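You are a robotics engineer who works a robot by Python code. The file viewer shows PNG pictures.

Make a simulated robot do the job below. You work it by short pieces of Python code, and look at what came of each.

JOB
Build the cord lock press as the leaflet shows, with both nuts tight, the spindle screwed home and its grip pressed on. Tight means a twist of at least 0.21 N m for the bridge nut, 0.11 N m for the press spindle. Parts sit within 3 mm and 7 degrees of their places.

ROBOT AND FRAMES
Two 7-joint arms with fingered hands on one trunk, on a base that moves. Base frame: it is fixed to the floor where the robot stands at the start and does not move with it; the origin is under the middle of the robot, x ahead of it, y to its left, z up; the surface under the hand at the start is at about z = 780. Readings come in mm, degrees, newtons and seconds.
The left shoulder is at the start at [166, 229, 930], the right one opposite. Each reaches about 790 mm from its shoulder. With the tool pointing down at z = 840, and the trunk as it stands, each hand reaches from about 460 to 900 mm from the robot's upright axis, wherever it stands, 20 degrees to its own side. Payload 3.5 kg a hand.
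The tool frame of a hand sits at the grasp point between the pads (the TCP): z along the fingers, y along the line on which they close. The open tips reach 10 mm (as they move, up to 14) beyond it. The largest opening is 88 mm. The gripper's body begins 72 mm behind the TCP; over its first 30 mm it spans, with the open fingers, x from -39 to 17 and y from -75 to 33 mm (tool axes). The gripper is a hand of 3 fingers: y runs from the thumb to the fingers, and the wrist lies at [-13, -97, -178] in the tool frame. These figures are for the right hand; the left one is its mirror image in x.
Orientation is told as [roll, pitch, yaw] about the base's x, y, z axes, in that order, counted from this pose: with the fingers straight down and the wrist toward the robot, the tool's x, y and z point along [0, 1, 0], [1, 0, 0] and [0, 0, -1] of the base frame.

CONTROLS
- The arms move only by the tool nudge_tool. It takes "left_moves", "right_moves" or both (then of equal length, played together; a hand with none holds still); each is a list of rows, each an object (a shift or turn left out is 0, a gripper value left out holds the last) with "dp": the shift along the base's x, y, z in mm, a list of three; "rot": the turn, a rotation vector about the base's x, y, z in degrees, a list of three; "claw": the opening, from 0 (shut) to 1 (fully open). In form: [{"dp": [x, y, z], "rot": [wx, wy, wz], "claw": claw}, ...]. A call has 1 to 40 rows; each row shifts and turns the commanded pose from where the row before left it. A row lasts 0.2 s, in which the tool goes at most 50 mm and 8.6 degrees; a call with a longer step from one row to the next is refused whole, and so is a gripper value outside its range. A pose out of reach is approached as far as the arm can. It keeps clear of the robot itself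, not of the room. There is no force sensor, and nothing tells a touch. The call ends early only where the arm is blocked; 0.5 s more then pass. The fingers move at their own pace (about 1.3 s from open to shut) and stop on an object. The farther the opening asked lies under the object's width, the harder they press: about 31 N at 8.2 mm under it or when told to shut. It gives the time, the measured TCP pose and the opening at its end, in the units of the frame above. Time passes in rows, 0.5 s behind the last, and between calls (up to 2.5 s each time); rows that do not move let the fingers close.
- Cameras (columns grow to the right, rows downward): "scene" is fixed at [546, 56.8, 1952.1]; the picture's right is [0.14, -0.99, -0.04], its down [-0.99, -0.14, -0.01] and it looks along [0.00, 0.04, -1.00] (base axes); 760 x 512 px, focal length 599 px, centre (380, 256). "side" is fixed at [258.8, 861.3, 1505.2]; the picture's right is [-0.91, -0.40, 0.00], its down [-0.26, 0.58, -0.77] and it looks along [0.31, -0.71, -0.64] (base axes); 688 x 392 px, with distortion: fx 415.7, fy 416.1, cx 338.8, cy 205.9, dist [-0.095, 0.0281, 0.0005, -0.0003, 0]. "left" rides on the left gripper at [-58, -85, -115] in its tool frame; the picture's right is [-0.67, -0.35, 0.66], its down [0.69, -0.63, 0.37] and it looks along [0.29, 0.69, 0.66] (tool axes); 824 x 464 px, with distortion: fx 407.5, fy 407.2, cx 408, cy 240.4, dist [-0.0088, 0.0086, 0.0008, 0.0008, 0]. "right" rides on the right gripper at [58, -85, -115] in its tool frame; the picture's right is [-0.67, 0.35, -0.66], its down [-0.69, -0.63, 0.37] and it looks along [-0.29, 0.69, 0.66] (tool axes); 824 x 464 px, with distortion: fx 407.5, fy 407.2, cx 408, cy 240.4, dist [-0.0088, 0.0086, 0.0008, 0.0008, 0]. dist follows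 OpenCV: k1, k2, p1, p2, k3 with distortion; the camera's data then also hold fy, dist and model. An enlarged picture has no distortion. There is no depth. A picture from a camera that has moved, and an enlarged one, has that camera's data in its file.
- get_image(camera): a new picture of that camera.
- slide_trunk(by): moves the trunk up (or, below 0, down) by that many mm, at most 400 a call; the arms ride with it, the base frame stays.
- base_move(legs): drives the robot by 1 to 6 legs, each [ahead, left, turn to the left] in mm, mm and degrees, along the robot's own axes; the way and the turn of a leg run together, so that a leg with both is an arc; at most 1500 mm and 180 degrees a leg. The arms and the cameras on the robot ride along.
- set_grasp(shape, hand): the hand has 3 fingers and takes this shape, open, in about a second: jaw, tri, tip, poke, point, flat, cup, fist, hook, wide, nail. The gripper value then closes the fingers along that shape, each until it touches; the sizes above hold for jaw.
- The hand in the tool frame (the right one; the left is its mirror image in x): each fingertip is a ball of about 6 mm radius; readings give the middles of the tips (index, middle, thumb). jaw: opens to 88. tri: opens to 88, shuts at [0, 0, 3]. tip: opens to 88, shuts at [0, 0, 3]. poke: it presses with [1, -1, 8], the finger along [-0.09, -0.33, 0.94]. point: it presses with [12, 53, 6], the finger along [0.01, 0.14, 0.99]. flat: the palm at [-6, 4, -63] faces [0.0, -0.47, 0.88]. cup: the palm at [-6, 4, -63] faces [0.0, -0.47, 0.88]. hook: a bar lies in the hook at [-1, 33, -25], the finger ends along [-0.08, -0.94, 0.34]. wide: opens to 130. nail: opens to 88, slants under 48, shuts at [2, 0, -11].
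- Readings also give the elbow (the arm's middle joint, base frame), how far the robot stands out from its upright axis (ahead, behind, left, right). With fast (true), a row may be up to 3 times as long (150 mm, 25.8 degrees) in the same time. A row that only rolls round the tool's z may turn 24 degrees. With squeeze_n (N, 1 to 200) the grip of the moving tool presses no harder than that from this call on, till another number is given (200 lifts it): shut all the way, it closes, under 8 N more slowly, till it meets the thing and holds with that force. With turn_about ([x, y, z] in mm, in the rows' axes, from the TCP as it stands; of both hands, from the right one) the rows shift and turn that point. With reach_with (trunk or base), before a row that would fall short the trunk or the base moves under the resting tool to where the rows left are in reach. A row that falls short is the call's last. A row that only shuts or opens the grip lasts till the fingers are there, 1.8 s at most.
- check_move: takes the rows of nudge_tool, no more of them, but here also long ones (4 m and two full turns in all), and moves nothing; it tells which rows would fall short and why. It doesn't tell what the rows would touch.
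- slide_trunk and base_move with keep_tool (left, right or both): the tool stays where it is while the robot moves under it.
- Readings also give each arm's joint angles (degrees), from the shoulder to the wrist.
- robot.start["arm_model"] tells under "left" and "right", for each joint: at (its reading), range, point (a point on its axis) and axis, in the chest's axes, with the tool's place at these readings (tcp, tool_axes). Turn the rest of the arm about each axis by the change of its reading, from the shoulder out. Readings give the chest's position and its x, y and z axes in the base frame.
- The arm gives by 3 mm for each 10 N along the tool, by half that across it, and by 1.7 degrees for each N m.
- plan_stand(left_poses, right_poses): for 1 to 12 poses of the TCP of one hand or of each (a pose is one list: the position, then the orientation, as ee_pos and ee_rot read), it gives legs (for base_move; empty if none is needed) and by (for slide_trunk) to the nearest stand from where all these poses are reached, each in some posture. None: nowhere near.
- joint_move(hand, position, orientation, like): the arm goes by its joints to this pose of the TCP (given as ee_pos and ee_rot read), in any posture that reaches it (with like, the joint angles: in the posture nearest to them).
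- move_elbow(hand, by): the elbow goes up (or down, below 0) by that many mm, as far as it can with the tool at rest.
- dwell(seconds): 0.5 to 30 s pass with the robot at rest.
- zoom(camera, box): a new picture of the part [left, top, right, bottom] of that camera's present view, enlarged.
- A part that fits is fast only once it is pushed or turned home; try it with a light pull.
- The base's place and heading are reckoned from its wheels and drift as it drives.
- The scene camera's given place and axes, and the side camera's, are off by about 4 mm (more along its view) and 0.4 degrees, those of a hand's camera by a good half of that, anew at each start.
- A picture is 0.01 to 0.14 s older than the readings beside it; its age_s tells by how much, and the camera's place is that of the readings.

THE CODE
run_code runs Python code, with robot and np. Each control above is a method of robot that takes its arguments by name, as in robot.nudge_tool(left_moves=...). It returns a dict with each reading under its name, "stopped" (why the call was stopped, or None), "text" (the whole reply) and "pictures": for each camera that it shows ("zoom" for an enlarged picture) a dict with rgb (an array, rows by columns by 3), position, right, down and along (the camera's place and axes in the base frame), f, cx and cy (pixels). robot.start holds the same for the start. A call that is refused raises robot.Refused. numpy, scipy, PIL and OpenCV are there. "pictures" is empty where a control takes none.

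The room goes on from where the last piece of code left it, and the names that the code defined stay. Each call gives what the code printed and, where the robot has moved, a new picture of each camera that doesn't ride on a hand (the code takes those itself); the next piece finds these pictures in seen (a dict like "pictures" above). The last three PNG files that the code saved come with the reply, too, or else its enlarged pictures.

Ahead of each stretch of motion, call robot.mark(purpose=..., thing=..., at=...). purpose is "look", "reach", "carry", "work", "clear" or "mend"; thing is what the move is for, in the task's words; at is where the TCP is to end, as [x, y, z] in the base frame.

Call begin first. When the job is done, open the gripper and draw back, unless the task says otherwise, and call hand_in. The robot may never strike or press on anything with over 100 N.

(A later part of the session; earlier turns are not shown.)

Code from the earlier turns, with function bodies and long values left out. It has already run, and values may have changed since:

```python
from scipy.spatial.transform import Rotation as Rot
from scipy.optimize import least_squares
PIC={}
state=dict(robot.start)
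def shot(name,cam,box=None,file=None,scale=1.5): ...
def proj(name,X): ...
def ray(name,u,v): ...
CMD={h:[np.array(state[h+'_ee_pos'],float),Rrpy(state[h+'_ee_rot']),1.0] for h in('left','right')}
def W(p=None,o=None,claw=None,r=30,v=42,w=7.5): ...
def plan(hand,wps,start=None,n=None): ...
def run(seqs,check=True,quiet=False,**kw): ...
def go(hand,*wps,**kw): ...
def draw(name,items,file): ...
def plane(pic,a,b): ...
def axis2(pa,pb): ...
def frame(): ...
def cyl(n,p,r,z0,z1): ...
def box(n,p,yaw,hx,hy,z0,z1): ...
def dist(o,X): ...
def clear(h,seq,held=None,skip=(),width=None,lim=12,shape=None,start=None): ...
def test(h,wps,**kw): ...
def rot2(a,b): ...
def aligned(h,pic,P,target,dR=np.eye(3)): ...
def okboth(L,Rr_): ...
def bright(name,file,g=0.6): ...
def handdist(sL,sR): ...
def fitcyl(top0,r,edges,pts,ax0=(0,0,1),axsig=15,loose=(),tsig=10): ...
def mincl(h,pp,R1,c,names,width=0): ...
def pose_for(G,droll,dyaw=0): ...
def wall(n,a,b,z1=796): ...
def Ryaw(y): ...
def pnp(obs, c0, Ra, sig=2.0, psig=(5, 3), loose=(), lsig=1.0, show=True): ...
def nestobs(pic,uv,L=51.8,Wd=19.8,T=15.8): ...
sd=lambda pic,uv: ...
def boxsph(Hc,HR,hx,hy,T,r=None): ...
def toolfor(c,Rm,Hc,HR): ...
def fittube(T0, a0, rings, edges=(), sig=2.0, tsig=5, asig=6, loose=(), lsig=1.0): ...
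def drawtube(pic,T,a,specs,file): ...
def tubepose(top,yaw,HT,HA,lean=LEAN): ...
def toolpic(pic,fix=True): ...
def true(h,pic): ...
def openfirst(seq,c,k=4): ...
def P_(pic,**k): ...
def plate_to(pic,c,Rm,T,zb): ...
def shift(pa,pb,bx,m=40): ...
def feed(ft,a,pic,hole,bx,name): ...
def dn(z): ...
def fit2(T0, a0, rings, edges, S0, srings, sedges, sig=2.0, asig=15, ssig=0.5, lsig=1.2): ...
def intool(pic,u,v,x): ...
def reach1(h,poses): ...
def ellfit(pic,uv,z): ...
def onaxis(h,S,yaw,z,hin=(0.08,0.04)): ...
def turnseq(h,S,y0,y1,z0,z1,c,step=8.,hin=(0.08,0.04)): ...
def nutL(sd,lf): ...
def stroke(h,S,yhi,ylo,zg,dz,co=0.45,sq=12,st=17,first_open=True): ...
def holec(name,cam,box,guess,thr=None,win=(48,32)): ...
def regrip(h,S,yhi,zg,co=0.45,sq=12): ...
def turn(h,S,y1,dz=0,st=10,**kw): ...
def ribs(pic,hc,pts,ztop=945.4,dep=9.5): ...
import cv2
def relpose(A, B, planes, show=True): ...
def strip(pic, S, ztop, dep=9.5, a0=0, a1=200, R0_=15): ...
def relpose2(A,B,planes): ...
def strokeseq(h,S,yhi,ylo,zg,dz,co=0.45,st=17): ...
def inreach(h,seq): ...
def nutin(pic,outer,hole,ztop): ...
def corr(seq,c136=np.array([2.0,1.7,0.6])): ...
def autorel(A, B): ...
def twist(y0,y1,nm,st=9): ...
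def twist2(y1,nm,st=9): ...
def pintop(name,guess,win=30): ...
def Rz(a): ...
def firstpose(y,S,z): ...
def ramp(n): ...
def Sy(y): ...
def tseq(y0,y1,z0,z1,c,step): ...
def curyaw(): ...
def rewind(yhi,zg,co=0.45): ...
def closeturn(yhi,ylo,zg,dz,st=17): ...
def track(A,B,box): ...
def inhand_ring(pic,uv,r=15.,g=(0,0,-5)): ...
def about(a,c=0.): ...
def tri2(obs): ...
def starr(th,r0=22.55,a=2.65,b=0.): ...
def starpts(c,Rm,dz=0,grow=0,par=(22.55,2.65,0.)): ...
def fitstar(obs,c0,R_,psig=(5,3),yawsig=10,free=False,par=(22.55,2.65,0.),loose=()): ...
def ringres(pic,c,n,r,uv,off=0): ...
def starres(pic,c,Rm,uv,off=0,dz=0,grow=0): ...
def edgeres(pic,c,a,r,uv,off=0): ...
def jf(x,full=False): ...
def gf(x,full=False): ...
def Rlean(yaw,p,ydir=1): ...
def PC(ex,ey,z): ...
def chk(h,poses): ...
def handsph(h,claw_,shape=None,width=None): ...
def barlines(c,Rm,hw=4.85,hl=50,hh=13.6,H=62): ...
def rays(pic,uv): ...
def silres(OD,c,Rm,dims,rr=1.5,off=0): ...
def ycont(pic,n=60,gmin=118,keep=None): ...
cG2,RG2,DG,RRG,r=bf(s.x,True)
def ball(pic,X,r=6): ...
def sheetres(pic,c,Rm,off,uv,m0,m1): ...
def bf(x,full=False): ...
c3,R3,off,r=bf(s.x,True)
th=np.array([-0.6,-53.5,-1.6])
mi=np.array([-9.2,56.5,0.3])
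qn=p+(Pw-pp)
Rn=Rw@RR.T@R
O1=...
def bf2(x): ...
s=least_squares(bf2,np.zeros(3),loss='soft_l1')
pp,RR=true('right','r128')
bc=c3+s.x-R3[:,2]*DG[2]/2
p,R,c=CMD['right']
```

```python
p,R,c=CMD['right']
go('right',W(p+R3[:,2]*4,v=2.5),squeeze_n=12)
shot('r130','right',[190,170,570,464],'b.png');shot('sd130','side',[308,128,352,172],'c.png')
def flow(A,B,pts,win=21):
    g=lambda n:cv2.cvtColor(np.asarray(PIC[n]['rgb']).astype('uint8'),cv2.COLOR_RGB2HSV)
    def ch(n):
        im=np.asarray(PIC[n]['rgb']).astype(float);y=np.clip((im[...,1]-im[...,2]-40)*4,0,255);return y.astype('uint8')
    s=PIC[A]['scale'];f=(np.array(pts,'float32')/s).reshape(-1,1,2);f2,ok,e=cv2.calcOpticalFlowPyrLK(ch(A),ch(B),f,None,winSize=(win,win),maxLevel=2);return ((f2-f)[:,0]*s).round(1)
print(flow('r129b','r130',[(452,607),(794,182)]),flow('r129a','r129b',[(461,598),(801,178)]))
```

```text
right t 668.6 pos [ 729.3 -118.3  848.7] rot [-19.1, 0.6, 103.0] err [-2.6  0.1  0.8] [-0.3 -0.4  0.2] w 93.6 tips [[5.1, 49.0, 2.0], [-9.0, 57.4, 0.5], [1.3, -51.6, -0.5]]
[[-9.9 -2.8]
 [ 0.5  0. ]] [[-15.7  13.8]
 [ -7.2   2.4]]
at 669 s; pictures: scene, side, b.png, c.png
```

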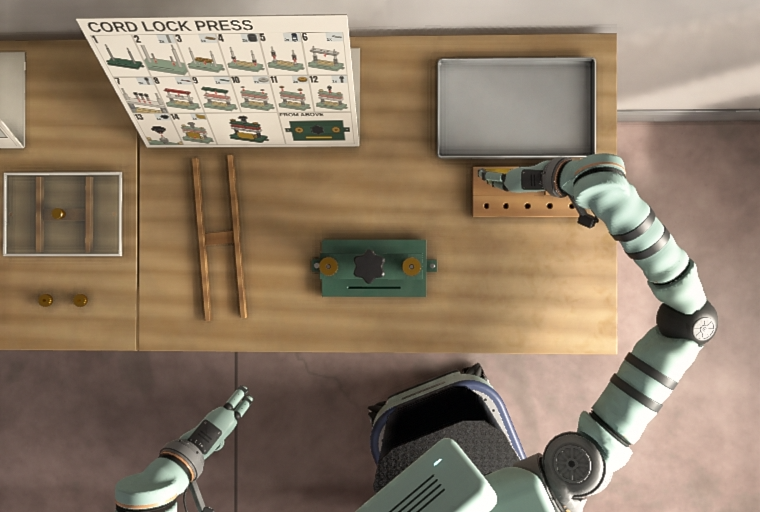

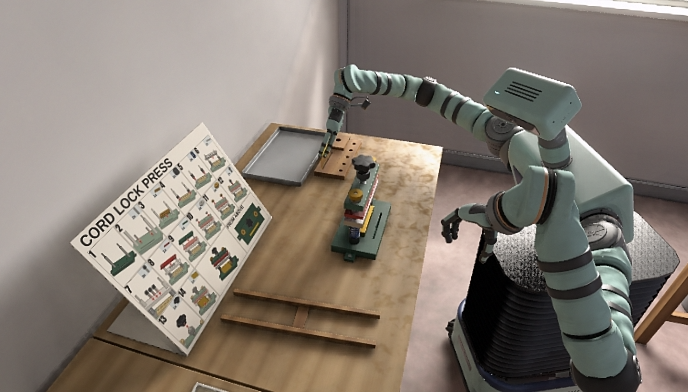

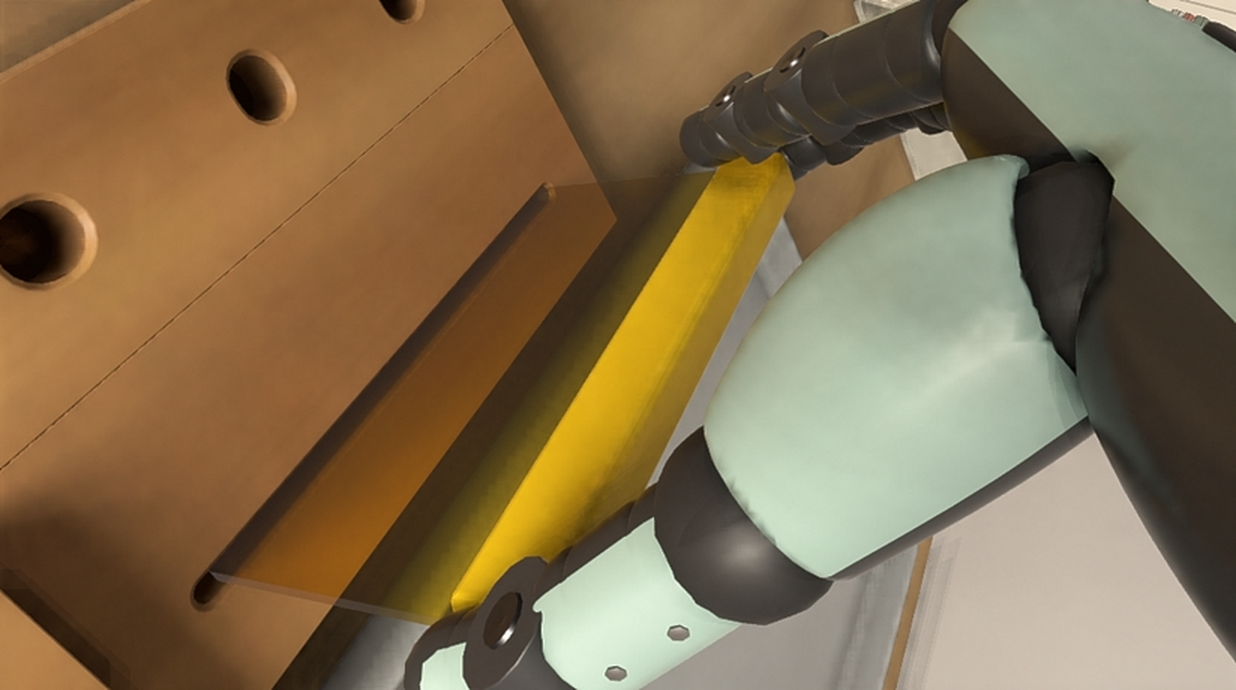

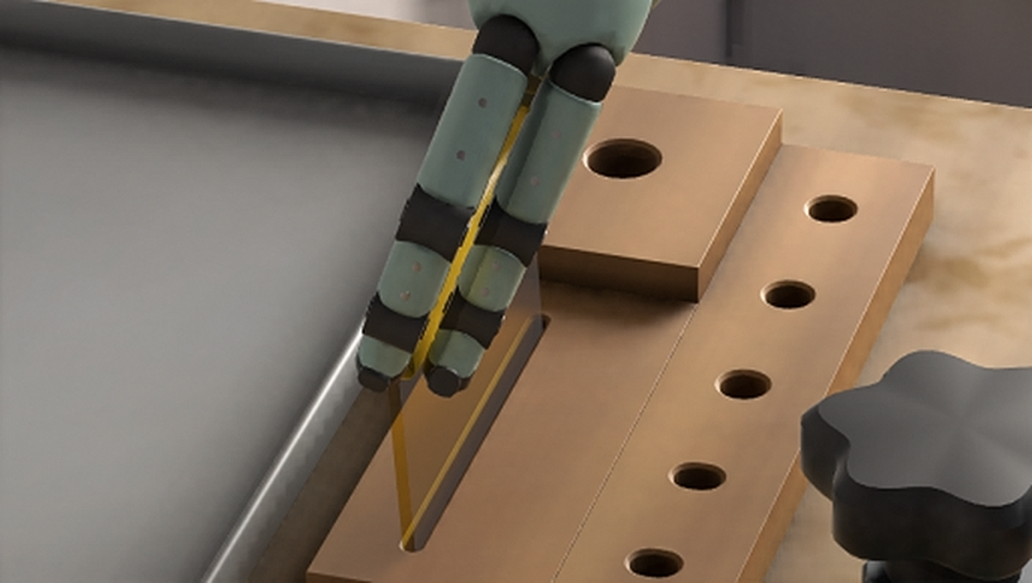

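```python
p,R,c=CMD['right']
go('right',W(p+R3[:,2]*16,v=5),squeeze_n=12)
shot('r131','right',[190,170,570,464],'b.png');shot('sd131','side',[308,128,352,172],'c.png')
```

```text
right t 670.1 pos [ 730.8 -117.9  864.7] rot [-19.1, 0.5, 102.8] err [-2.   0.3  0.8] [-0.2 -0.4 -0. ] w 90.3 tips [[5.1, 44.0, 4.1], [-9.0, 57.4, 0.5], [-0.2, -49.0, 0.4]]
at 670 s; pictures: scene, side, b.png, c.png
```

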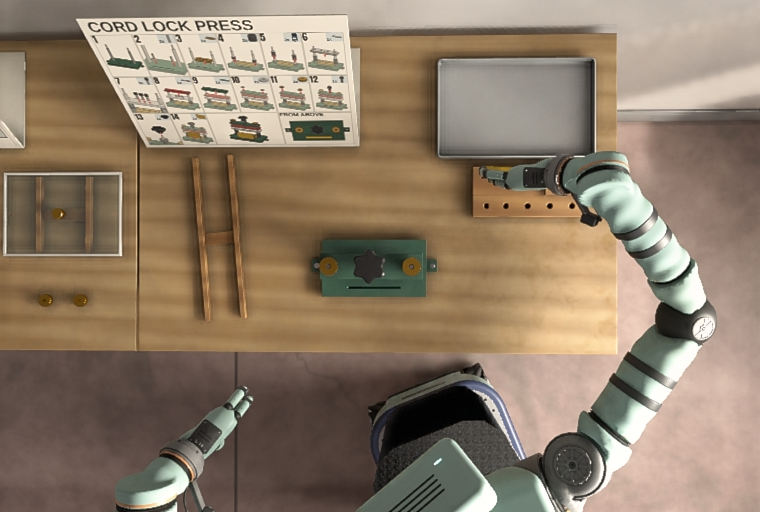

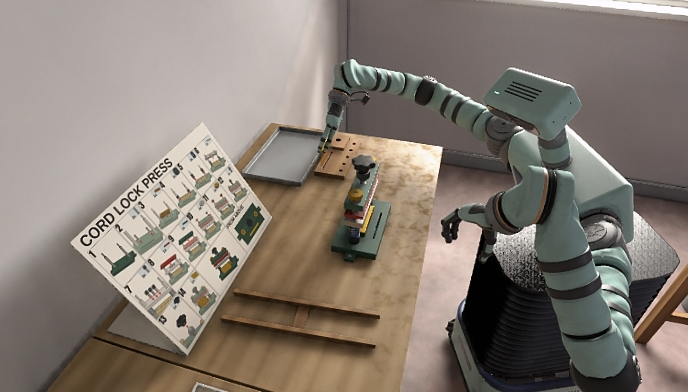

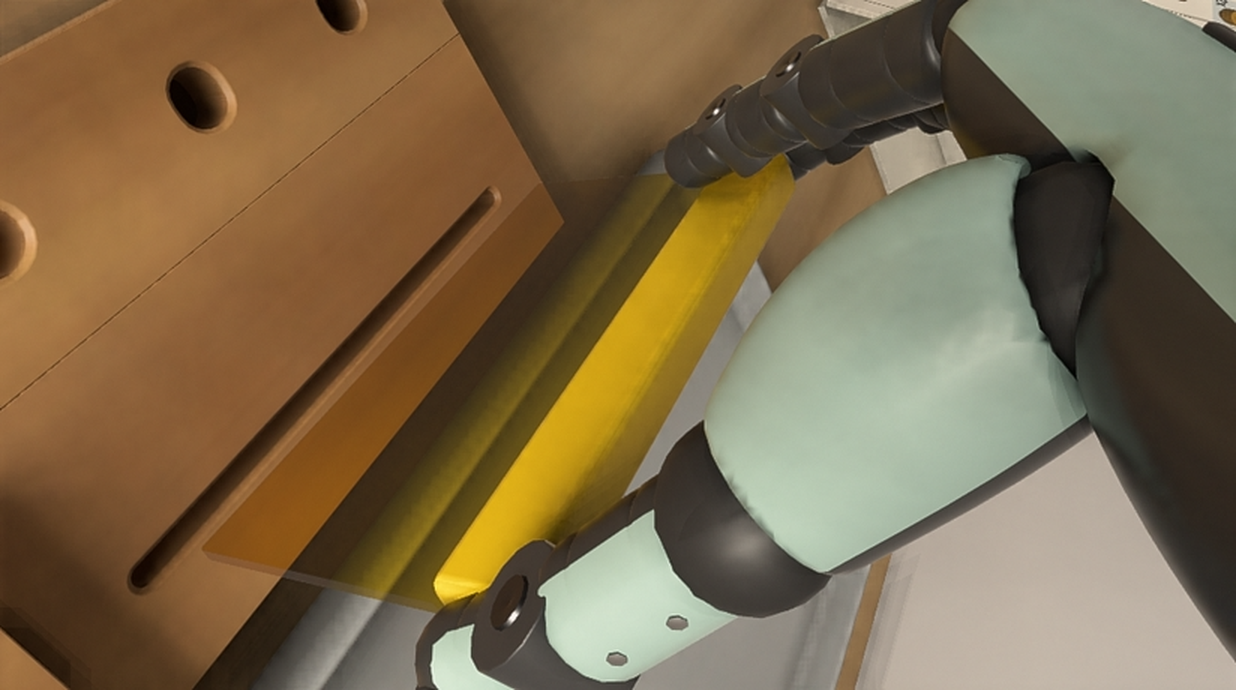

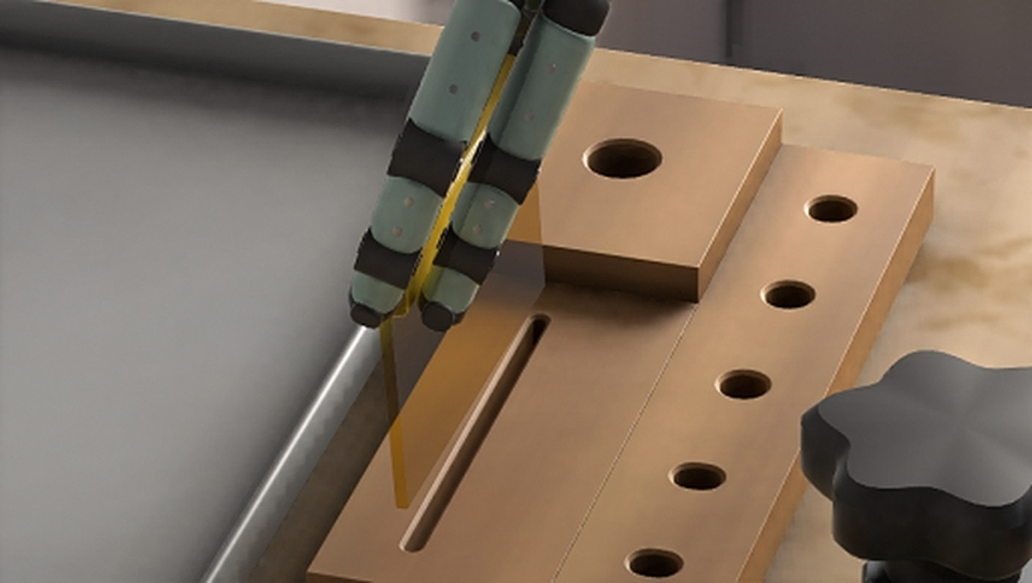

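```python
shot('r131t','right',[290,380,400,464],'a.png')
O1=rays('r131',[(699,194),(640,280),(570,382),(500,485),(436,578),(433,588),(443,603),(794,182),(790,162),(750,262),(700,354),(628,487)])
def gfit(x,full=False):
    c=c3+R3[:,2]*23+x[:3];Rm=Rot.from_rotvec(np.radians(x[3:6])).as_matrix()@R3;off=x[6:9];H=64+x[9]
    P=lambda pic,m,o=0:proj(pic,c+o+Rm@np.array(m,float))[0]
    r=[silres(O1,c,Rm,DG,RRG,off)/.15,sheetres('r131',c,Rm,off,[(203,548),(288,569)],(-1.5,-50,-14),(-1.5,-50,-54))/1.5,sheetres('r131',c,Rm,off,[(541,183),(640,175)],(-1.5,50,-14),(-1.5,50,-54))/1.5,
       (P('r131',(-1.5,-50,-H),off)-[202,548])/1.5,(P('r131',(-1.5,50,-H),off)-[540,183])/3,
       sheetres('sd131',c,Rm,0,[(386,340),(399,480)],(0,50,-14),(0,50,-54))/1.,(P('sd131',(0,50,-H))-[402,508])/1,(P('sd131',(-1.5,-50,-H))-[546,282])/2,(P('sd131',(-1.5,50,-13.6))-[391,320])/2]
    if full:return c,Rm,off,H,r
    return np.concatenate(r+[x[3:6]/4,(off-[-1,.9,.7])/1.2])
s=least_squares(gfit,np.zeros(10),loss='soft_l1');c4,R4,off,HG,r=gfit(s.x,True)
print(c4.round(2),Rot.from_matrix(R4).as_euler('xyz',degrees=True).round(2),'off',off.round(2),'H',HG);[print(q.round(1)) for q in r]
print(np.sqrt(np.diag(np.linalg.inv(s.jac.T@s.jac))).round(2))
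pp,RR=true('right','r131');bc=c4+off-R4[:,2]*DG[2]/2
print('bar in tool',(RR.T@(bc-pp)).round(2),(RR.T@R4[:,1]).round(4))
for n,t in zip(('index','middle','thumb'),state['right_fingertips']): print(n,(R4.T@(pp+RR@np.array(t)-bc)).round(1))
draw('r131',[(l,(255,0,0)) for l in barlines(c4+off,R4,*DG,H=HG)]+[(ball('r131',pp+RR@np.array(t)),(0,255,0)) for t in state['right_fingertips']],'b.png')
```

```text
[ 733.23 -115.79  870.19] [-0.32  2.8   6.45] off [-0.99  0.98  0.27] H 62.957085969717994
[ 0.1 -0.  -0.1 -0.7 -0.3  1.1  0.  -0.1  3.4 -3.4 -1.6  0.6]
[-0.7  0.6]
[0.7 1. ]
[-0.3  0.5]
[-0.2 -0.3]
[-0.5 -0.1]
[-0.5 -0.6]
[-0.4  0.9]
[0.1 0.6]
[0.53 0.94 0.74 0.18 0.26 0.19 0.53 0.97 0.81 0.44]
bar in tool [-2.37  4.54  0.85] [-0.1054  0.9939  0.0314]
index [-10.   38.5  -6.2]
middle [ 0.2 53.2  2.3]
thumb [  3.7 -53.5   0.2]
at 670 s; pictures: a.png, b.png
```

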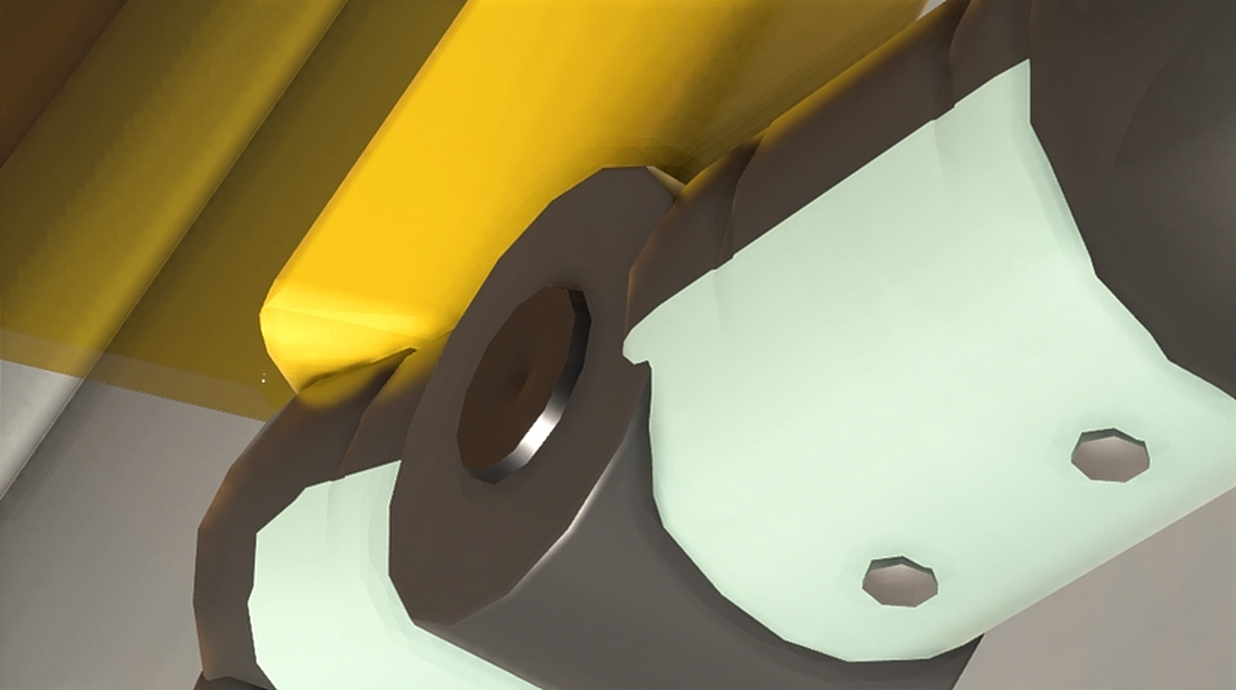

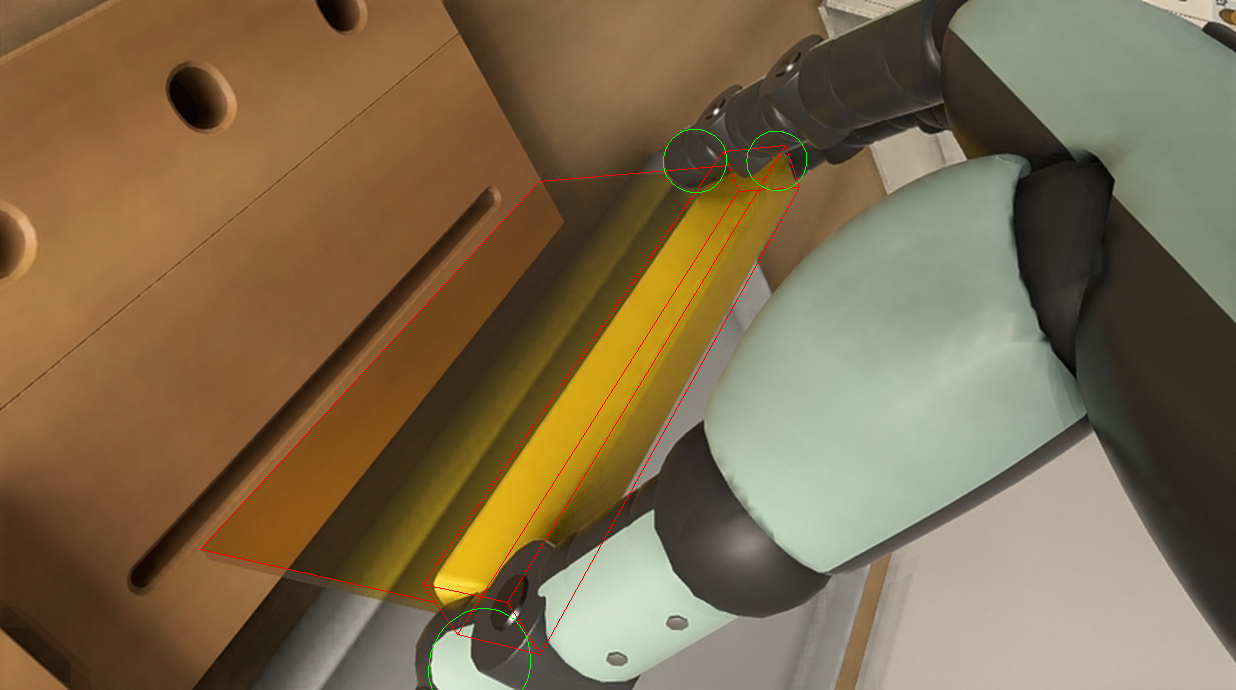

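```python
p,R,c=CMD['right']
GT=RR.T@(c4+off-pp);GR=RR.T@R4     # guard top centre and axes in the tool
dRc=RR.T@R                          # true -> commanded turn
eP=p-pp+off                         # commanded minus true, in the world's frame
def gpose(top,Rg=Rz(8.0)):
    Rt=Rg@GR.T;return np.array(top)-Rt@GT+eP,Rt@dRc
held=[(GT+GR@np.array([0,y,z]),r_) for y in(-48,-25,0,25,48) for z,r_ in((-7,8),(-35,3),(-61,2.5))]
wps=[W(*gpose([715,-116,879],Rot.from_rotvec(Rot.from_matrix(Rz(8)@R4.T).as_rotvec()*.2).as_matrix()@R4),r=15,v=14),W(*gpose(PC(-56,-200,880)),r=70,v=24),W(*gpose(PC(-46,-40,877)),r=30,v=22),W(*gpose(PC(-42.1,0,872)),v=12)]
seq=test('right',wps,lim=22,held=held,skip=('guard',))
print(eP,wps[-1]['p'])
```

```text
rows 22 near: {'holder': (13.2, 'held', 0), 'base': (10.0, 'held', 21), 'silverP': (7.7, 'thumb', 21), 'redP': (12.6, 'thumb', 21), 'bridge': (16.8, 'middle', 21), 'nest': (18.4, 'held', 21), 'grip': (15.3, 'palm', 21), 'spR': (19.1, 'thumb', 20)}
every row is in reach
[1.32331059 2.63198142 0.43953293] [484.677292   103.12138923 865.56675677]
at 670 s; pictures: scene, side
```

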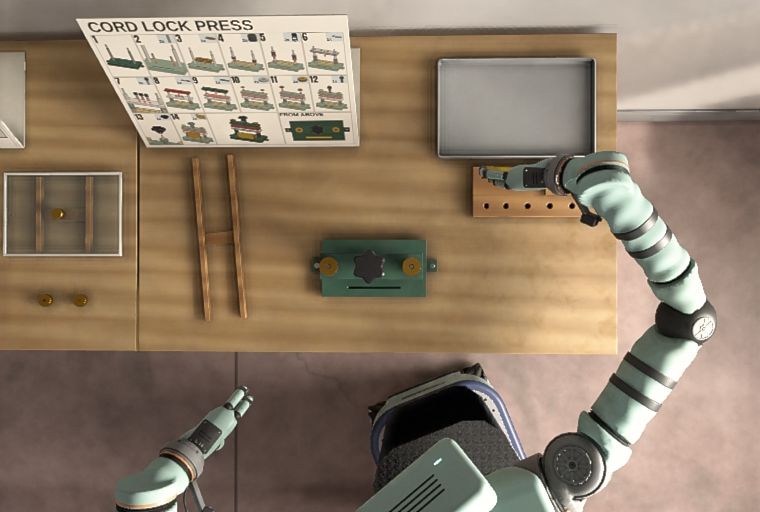

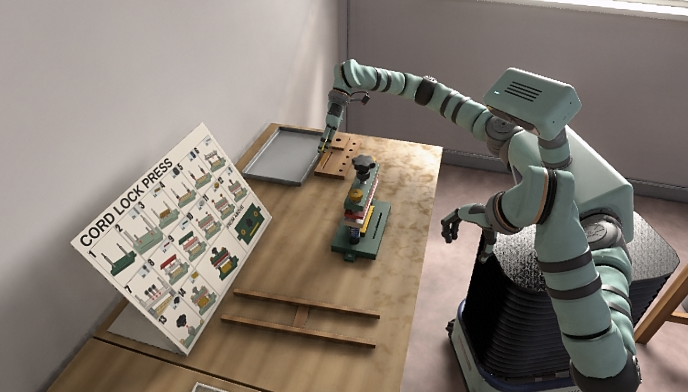

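```python
wps[-1]=W(*gpose(PC(-43.0,0,872)),v=12);wps[-2]=W(*gpose(PC(-48,-40,877)),r=30,v=22)
seq=plan('right',wps)
robot.mark(purpose='carry',thing='guard',at=[485,103,843])
run({'right':seq})
shot('r132','right',[190,170,570,464],'a.png');shot('sd132','side',[350,180,410,245],'b.png');shot('sc132','scene',[335,262,425,308],'c.png')
```

```text
right t 675.7 pos [482.  102.5 865.7] rot [-22.0, 0.5, 104.2] err [-1.8 -0.5  0.1] [-0.2 -0.5 -0.2] w 90.0 tips [[4.8, 48.0, 2.6], [-8.7, 56.3, 0.6], [0.6, -52.9, 0.4]]
at 676 s; pictures: scene, side, a.png, b.png, c.png
```

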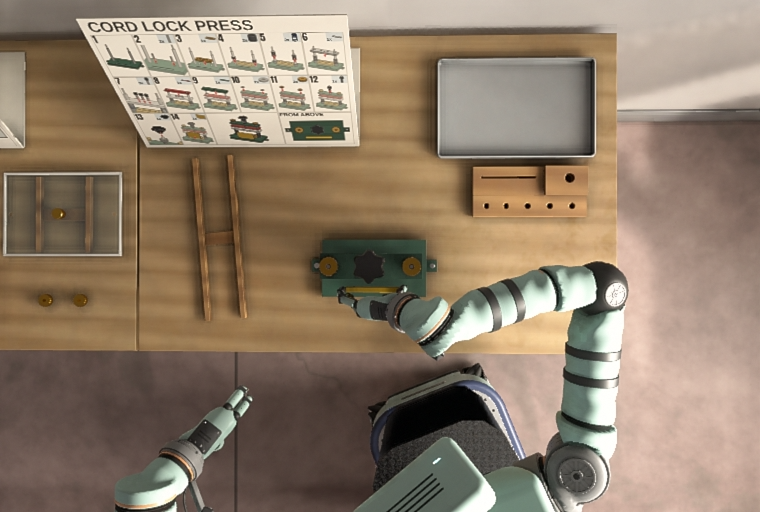

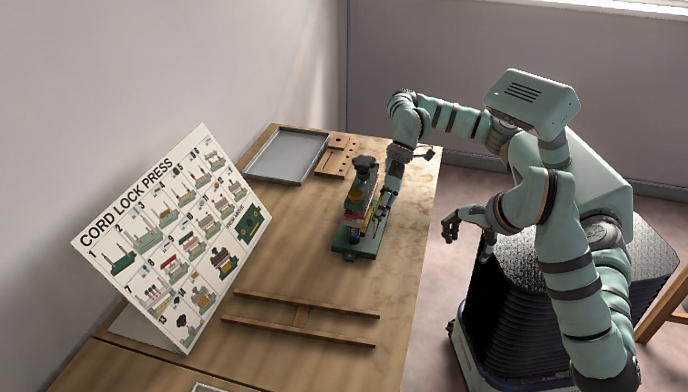

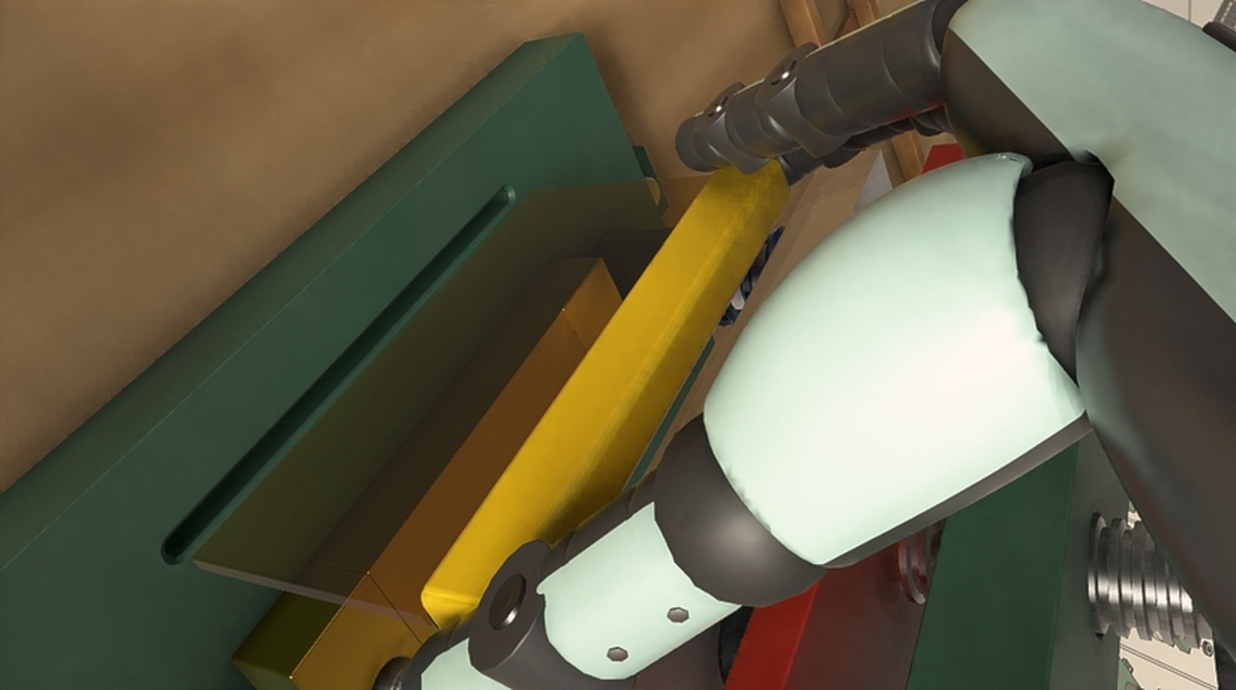

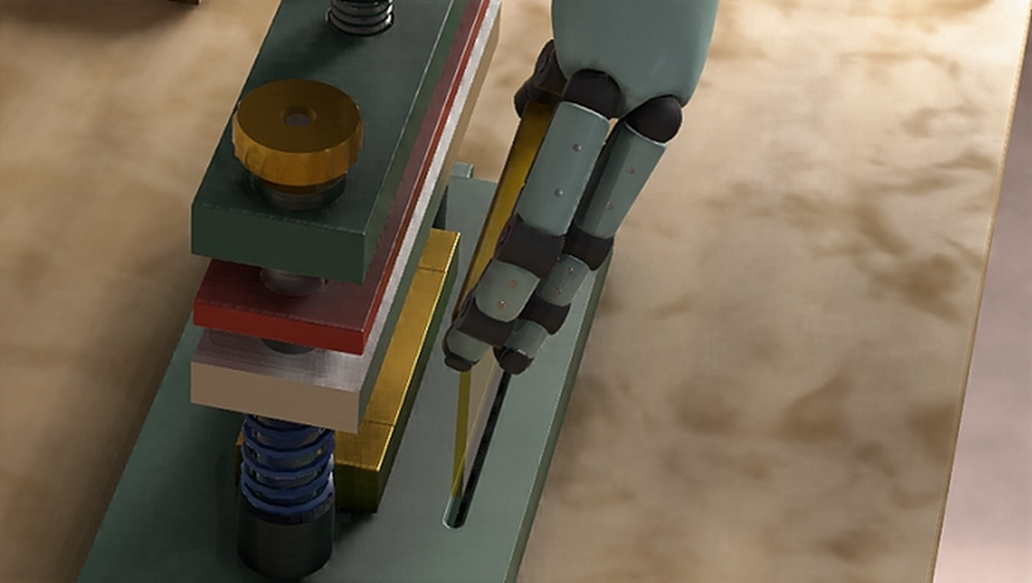

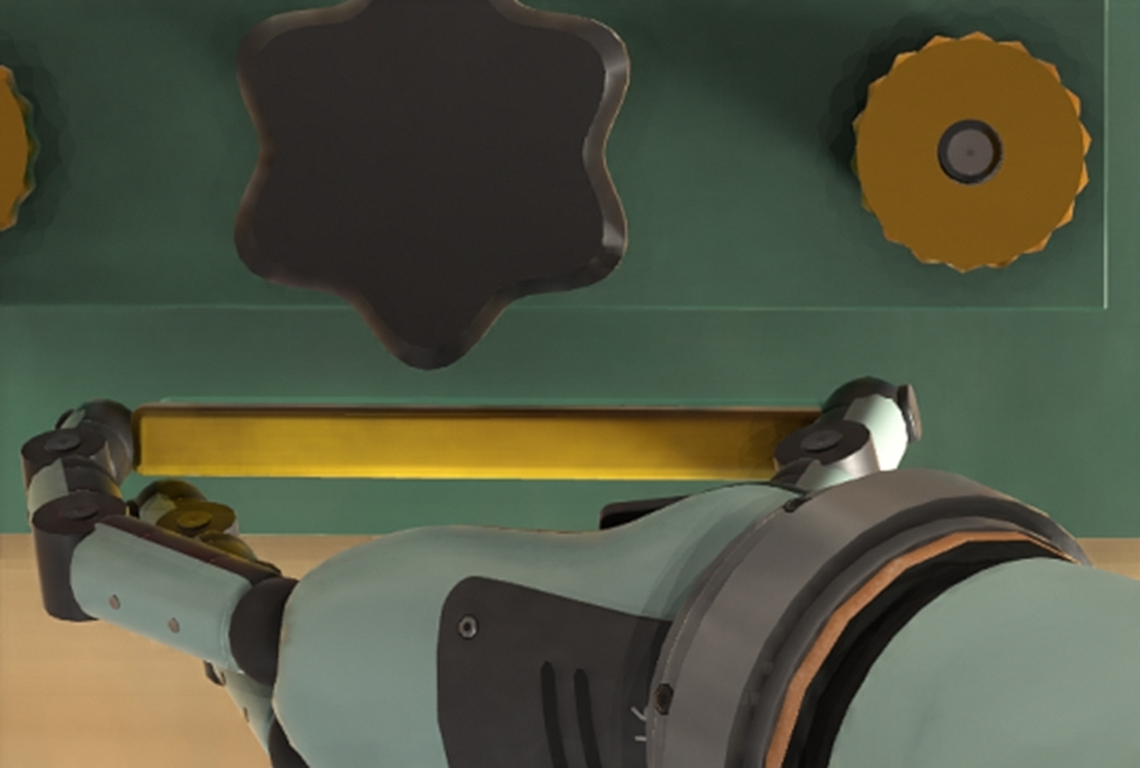

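```python
shot('r132a','right',[175,380,245,425],'a.png');shot('r132b','right',[305,230,375,275],'b.png');shot('sd132z','side',[366,225,392,243],'c.png')
```

```text
at 676 s; pictures: a.png, b.png, c.png
```

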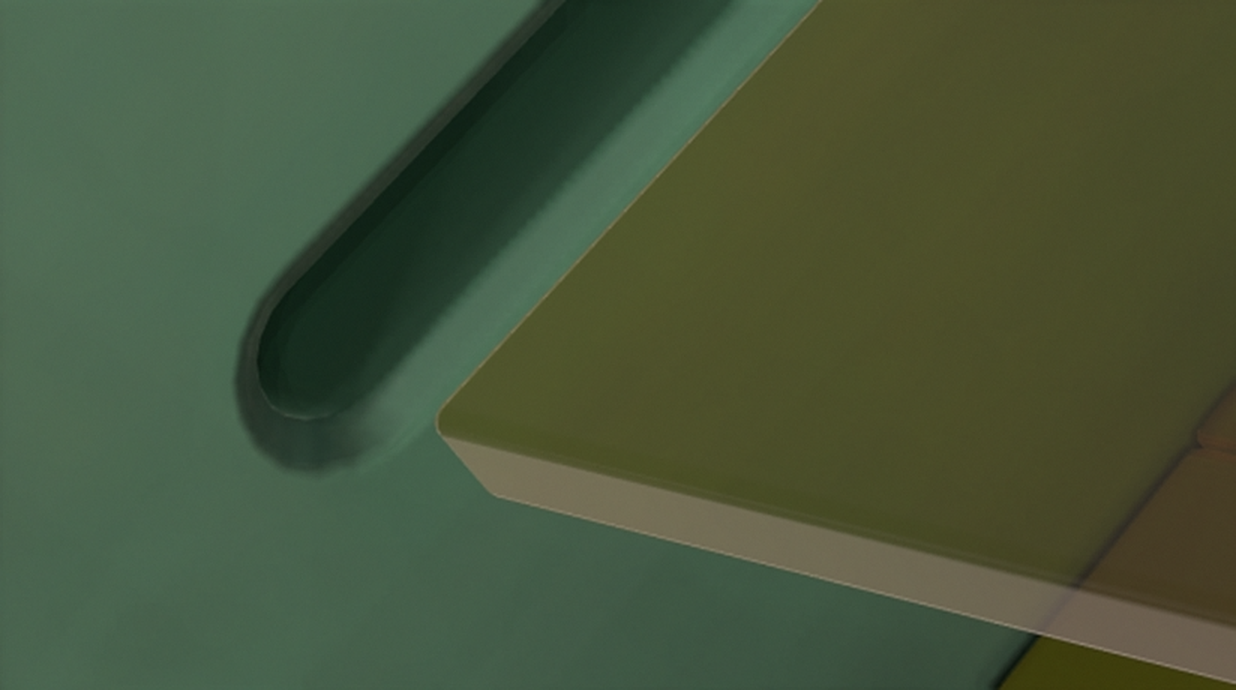

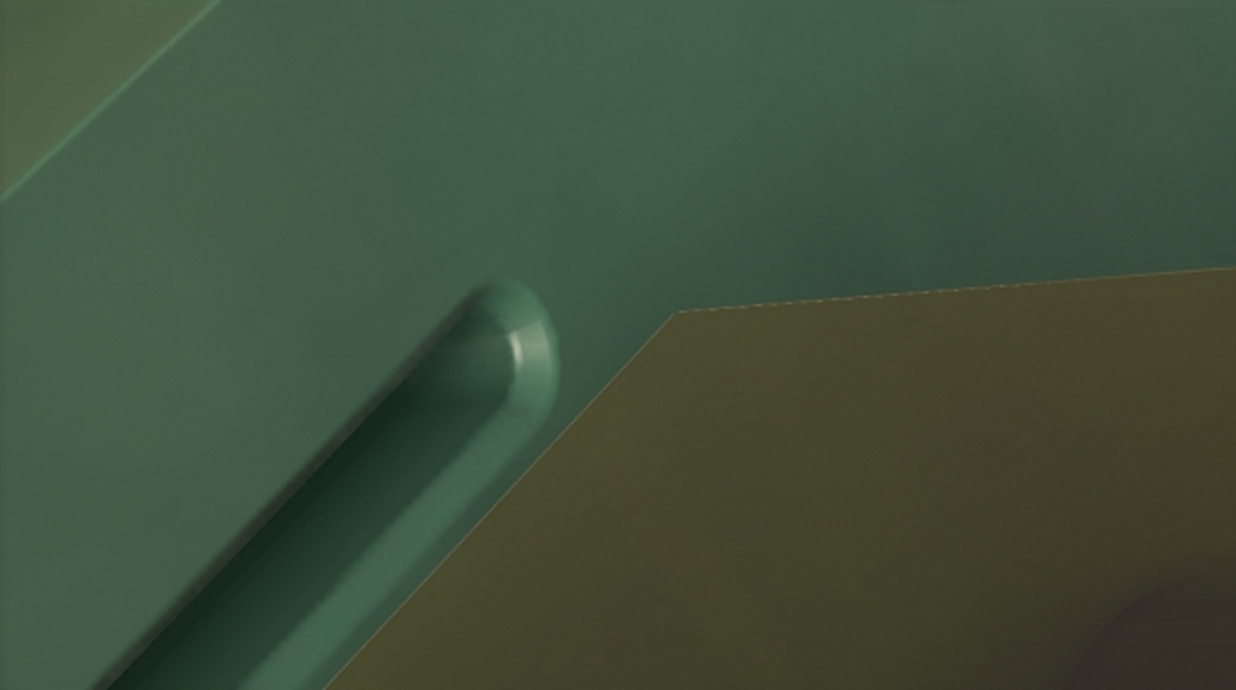

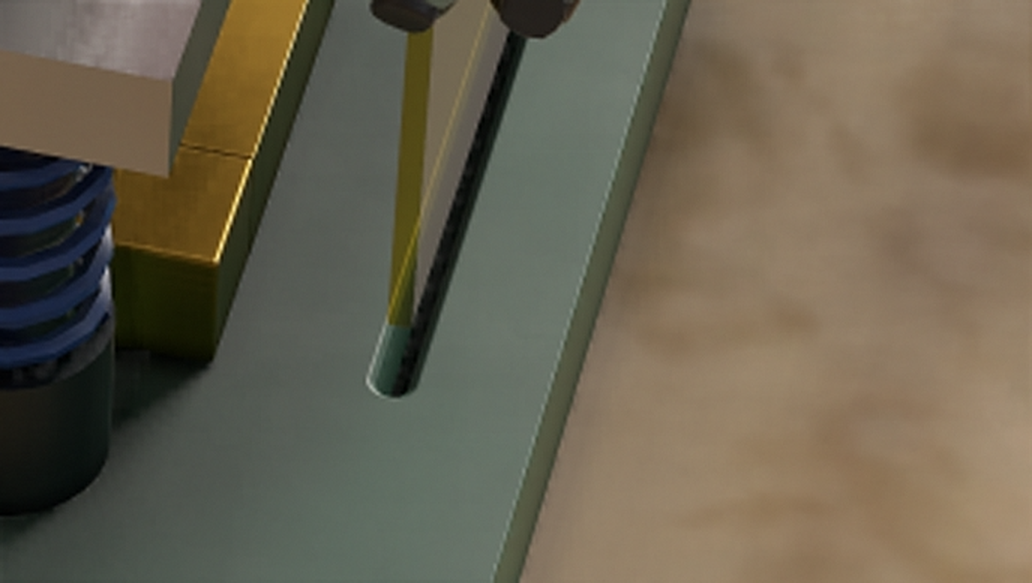

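```python
def slotres(pic,S,yaw,hl,hw,uv,off=0):
    out=[];Rs=Rz(yaw)
    for u,v in uv:
        o,d=ray(pic,u,v);cc=S+off;X=Rs.T@(o+(cc[2]-o[2])/d[2]*d-cc);out.append(np.hypot(X[0],max(abs(X[1])-(hl-hw),0))-hw)
    return np.array(out)
O1=rays('r132',[(718,168),(650,266),(570,381),(490,494),(422,591),(421,602),(438,627),(788,187),(783,165),(740,285),(690,375),(628,482)])
O2=rays('sc132',[(145,475),(450,478),(770,480),(160,404),(134,430),(134,460)])
def gfit(x,full=False):
    c=PC(-43,0,870)+x[:3];Rm=Rot.from_rotvec(np.radians(x[3:6])).as_matrix()@Rz(8);off=x[6:9];H=63+x[9];S=PC(-42.1,0,799)+x[10:13];yw=8+x[13];hl=51.75+x[14];hw=2.85+x[15];t=1.5+x[16];L=50+x[17]
    P=lambda pic,m,o=0:proj(pic,c+o+Rm@np.array(m,float))[0]
    r=[silres(O1,c,Rm,DG,RRG,off)/.25,silres(O2,c,Rm,DG,RRG)/.25,
       slotres('r132a',S,yw,hl,hw,[(545,0),(400,150),(290,265),(250,320),(235,385),(255,445),(300,472),(360,468),(410,440)],off)/.12,
       slotres('r132b',S,yw,hl,hw,[(90,690),(300,470),(470,295),(505,277),(540,295),(560,350),(550,415)],off)/.2,
       slotres('sd132z',S,yw,hl,hw,[(367,382),(378,395),(398,399),(416,390),(527,40),(475,205)])/.2,
       slotres('sd118s',S,yw,hl,hw,[(609,99),(598,104),(621,108),(488,430),(503,441),(517,434)])/.3,
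       slotres('sc118s',S,yw,hl,hw,[(116,344),(200,320),(200,368),(400,321),(400,369)])/.2,
       sheetres('r132a',c,Rm,off,[(820,0),(630,205),(440,412)],(-t,-L,-H),(-t,L,-H))/3,sheetres('r132b',c,Rm,off,[(325,688),(676,313)],(-t,-L,-H),(-t,L,-H))/3,
       sheetres('r132a',c,Rm,off,[(440,433),(1236,630)],(-t,-L,-H),(-t,-L,-20))/3,sheetres('r132a',c,Rm,off,[(495,495),(1236,684)],(t,-L,-H),(t,-L,-20))/3,(P('r132a',(t,-L,-H),off)-[495,495])/4,
       sheetres('r132b',c,Rm,off,[(677,312),(1236,267)],(-t,L,-H),(-t,L,-20))/2,
       (P('sd132z',(t,L,-H))-[387,322])/1.5,(P('sd132z',(-t,L,-H))-[411,326])/1.5,sheetres('sd132z',c,Rm,0,[(408,33)],(t,L,-H),(t,L,-20))/1.5,sheetres('sd132z',c,Rm,0,[(433,35)],(-t,L,-H),(-t,L,-20))/1.5]
    if full:return c,Rm,off,H,S,yw,r
    return np.concatenate(r+[x[3:6]/4,off/2.5,[x[9]/.5],x[10:12]/1,[x[12]/.3,x[13]/.2,x[14]/.3,x[15]/.2,x[16]/.1,x[17]/.2]])
s=least_squares(gfit,np.zeros(18),loss='soft_l1');c5,R5,off,HG,S5,yw,r=gfit(s.x,True)
print(c5.round(2),Rot.from_matrix(R5).as_euler('xyz',degrees=True).round(2),'off',off.round(2),'H',HG,'slot',S5.round(2),yw,s.x[14:].round(2));[print(q.round(1)) for q in r]
print(np.sqrt(np.diag(np.linalg.inv(s.jac.T@s.jac))).round(2))
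for y in(-50,0,50): print('bottom',y,(Rz(yw).T@(c5+R5@[0,y,-HG]-S5)).round(2))
pp,RR=true('right','r132');bc=c5+off-R5[:,2]*DG[2]/2
for n,t in zip(('index','middle','thumb'),state['right_fingertips']): print(n,(R5.T@(pp+RR@np.array(t)-bc)).round(1))
```

```text
[484.48 103.39 871.2 ] [ 0.55 -0.05  7.86] off [-0.43  0.66  0.25] H 63.70226325372359 slot [484.66 105.42 798.99] 8.056866254431602 [ 0.07  0.04 -0.16 -0.08]
[ 0.1 -0.2 -0.4  0.2  0.4  0.1 -0.3 -1.3  0.6 -0.   0.8  0.3]
[-0.1  0.7  0.8 -0.2 -0.6 -0.7]
[-0.3 -0.1 -0.2  0.1  0.3  0.1 -0.2  0.   0.6]
[ 0.2  0.3  0.1  0.   0.1 -0.5  0.3]
[ 0.7 -0.  -0.   0.1  0.5  0.4]
[-0.3 -2.7 -0.2  0.6 -0.5 -1.4]
[ 0.5 -0.4 -0.1 -0.8  0.2]
[ 0.4  0.2 -0.5]
[0.7 0.3]
[-2.5 -2.8]
[1.1 1. ]
[-0.7  0.7]
[-0.4  0.5]
[1. 0.]
[0.  0.3]
[1.3]
[0.2]
[0.12 0.18 0.25 0.16 0.14 0.1  0.18 0.3  0.38 0.26 0.08 0.15 0.15 0.06 0.11 0.05 0.06 0.12]
bottom -50 [ -0.58 -51.36   8.03]
bottom 0 [-0.41 -1.36  8.52]
bottom 50 [-0.24 48.63  9.  ]
index [-11.2  44.3  -4.5]
middle [-0.4 54.   2.3]
thumb [  2.9 -55.6   1. ]
at 676 s; pictures: none, as the robot has not moved
```

```python
p,R,c=CMD['right'];dR=Rz(yw)@R5.T;B=c5+R5@[0,0,-HG];tcp=pp-off
def cp(h): return p+((S5+[0,0,h])+dR@(tcp-B)-tcp)
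print(cp(8.5)-p)
go('right',W(cp(4.5),dR@R,r=1,v=2.2),W(cp(-3),v=1.8))
shot('r133','right',[190,170,570,464],'a.png');shot('sd133z','side',[366,225,392,243],'b.png');shot('r133a','right',[185,375,255,420],'c.png')
```

```text
[0.1945417  1.95595659 0.01734016]
right t 677.6 pos [482.5 105.8 854.3] rot [-21.8, 1.0, 104.6] err [-1.5  0.8  0.2] [-0.2 -0.4  0. ] w 90.0 tips [[4.8, 48.0, 2.6], [-9.4, 54.8, 0.7], [0.6, -52.9, 0.4]]
at 678 s; pictures: scene, side, a.png, b.png, c.png
```

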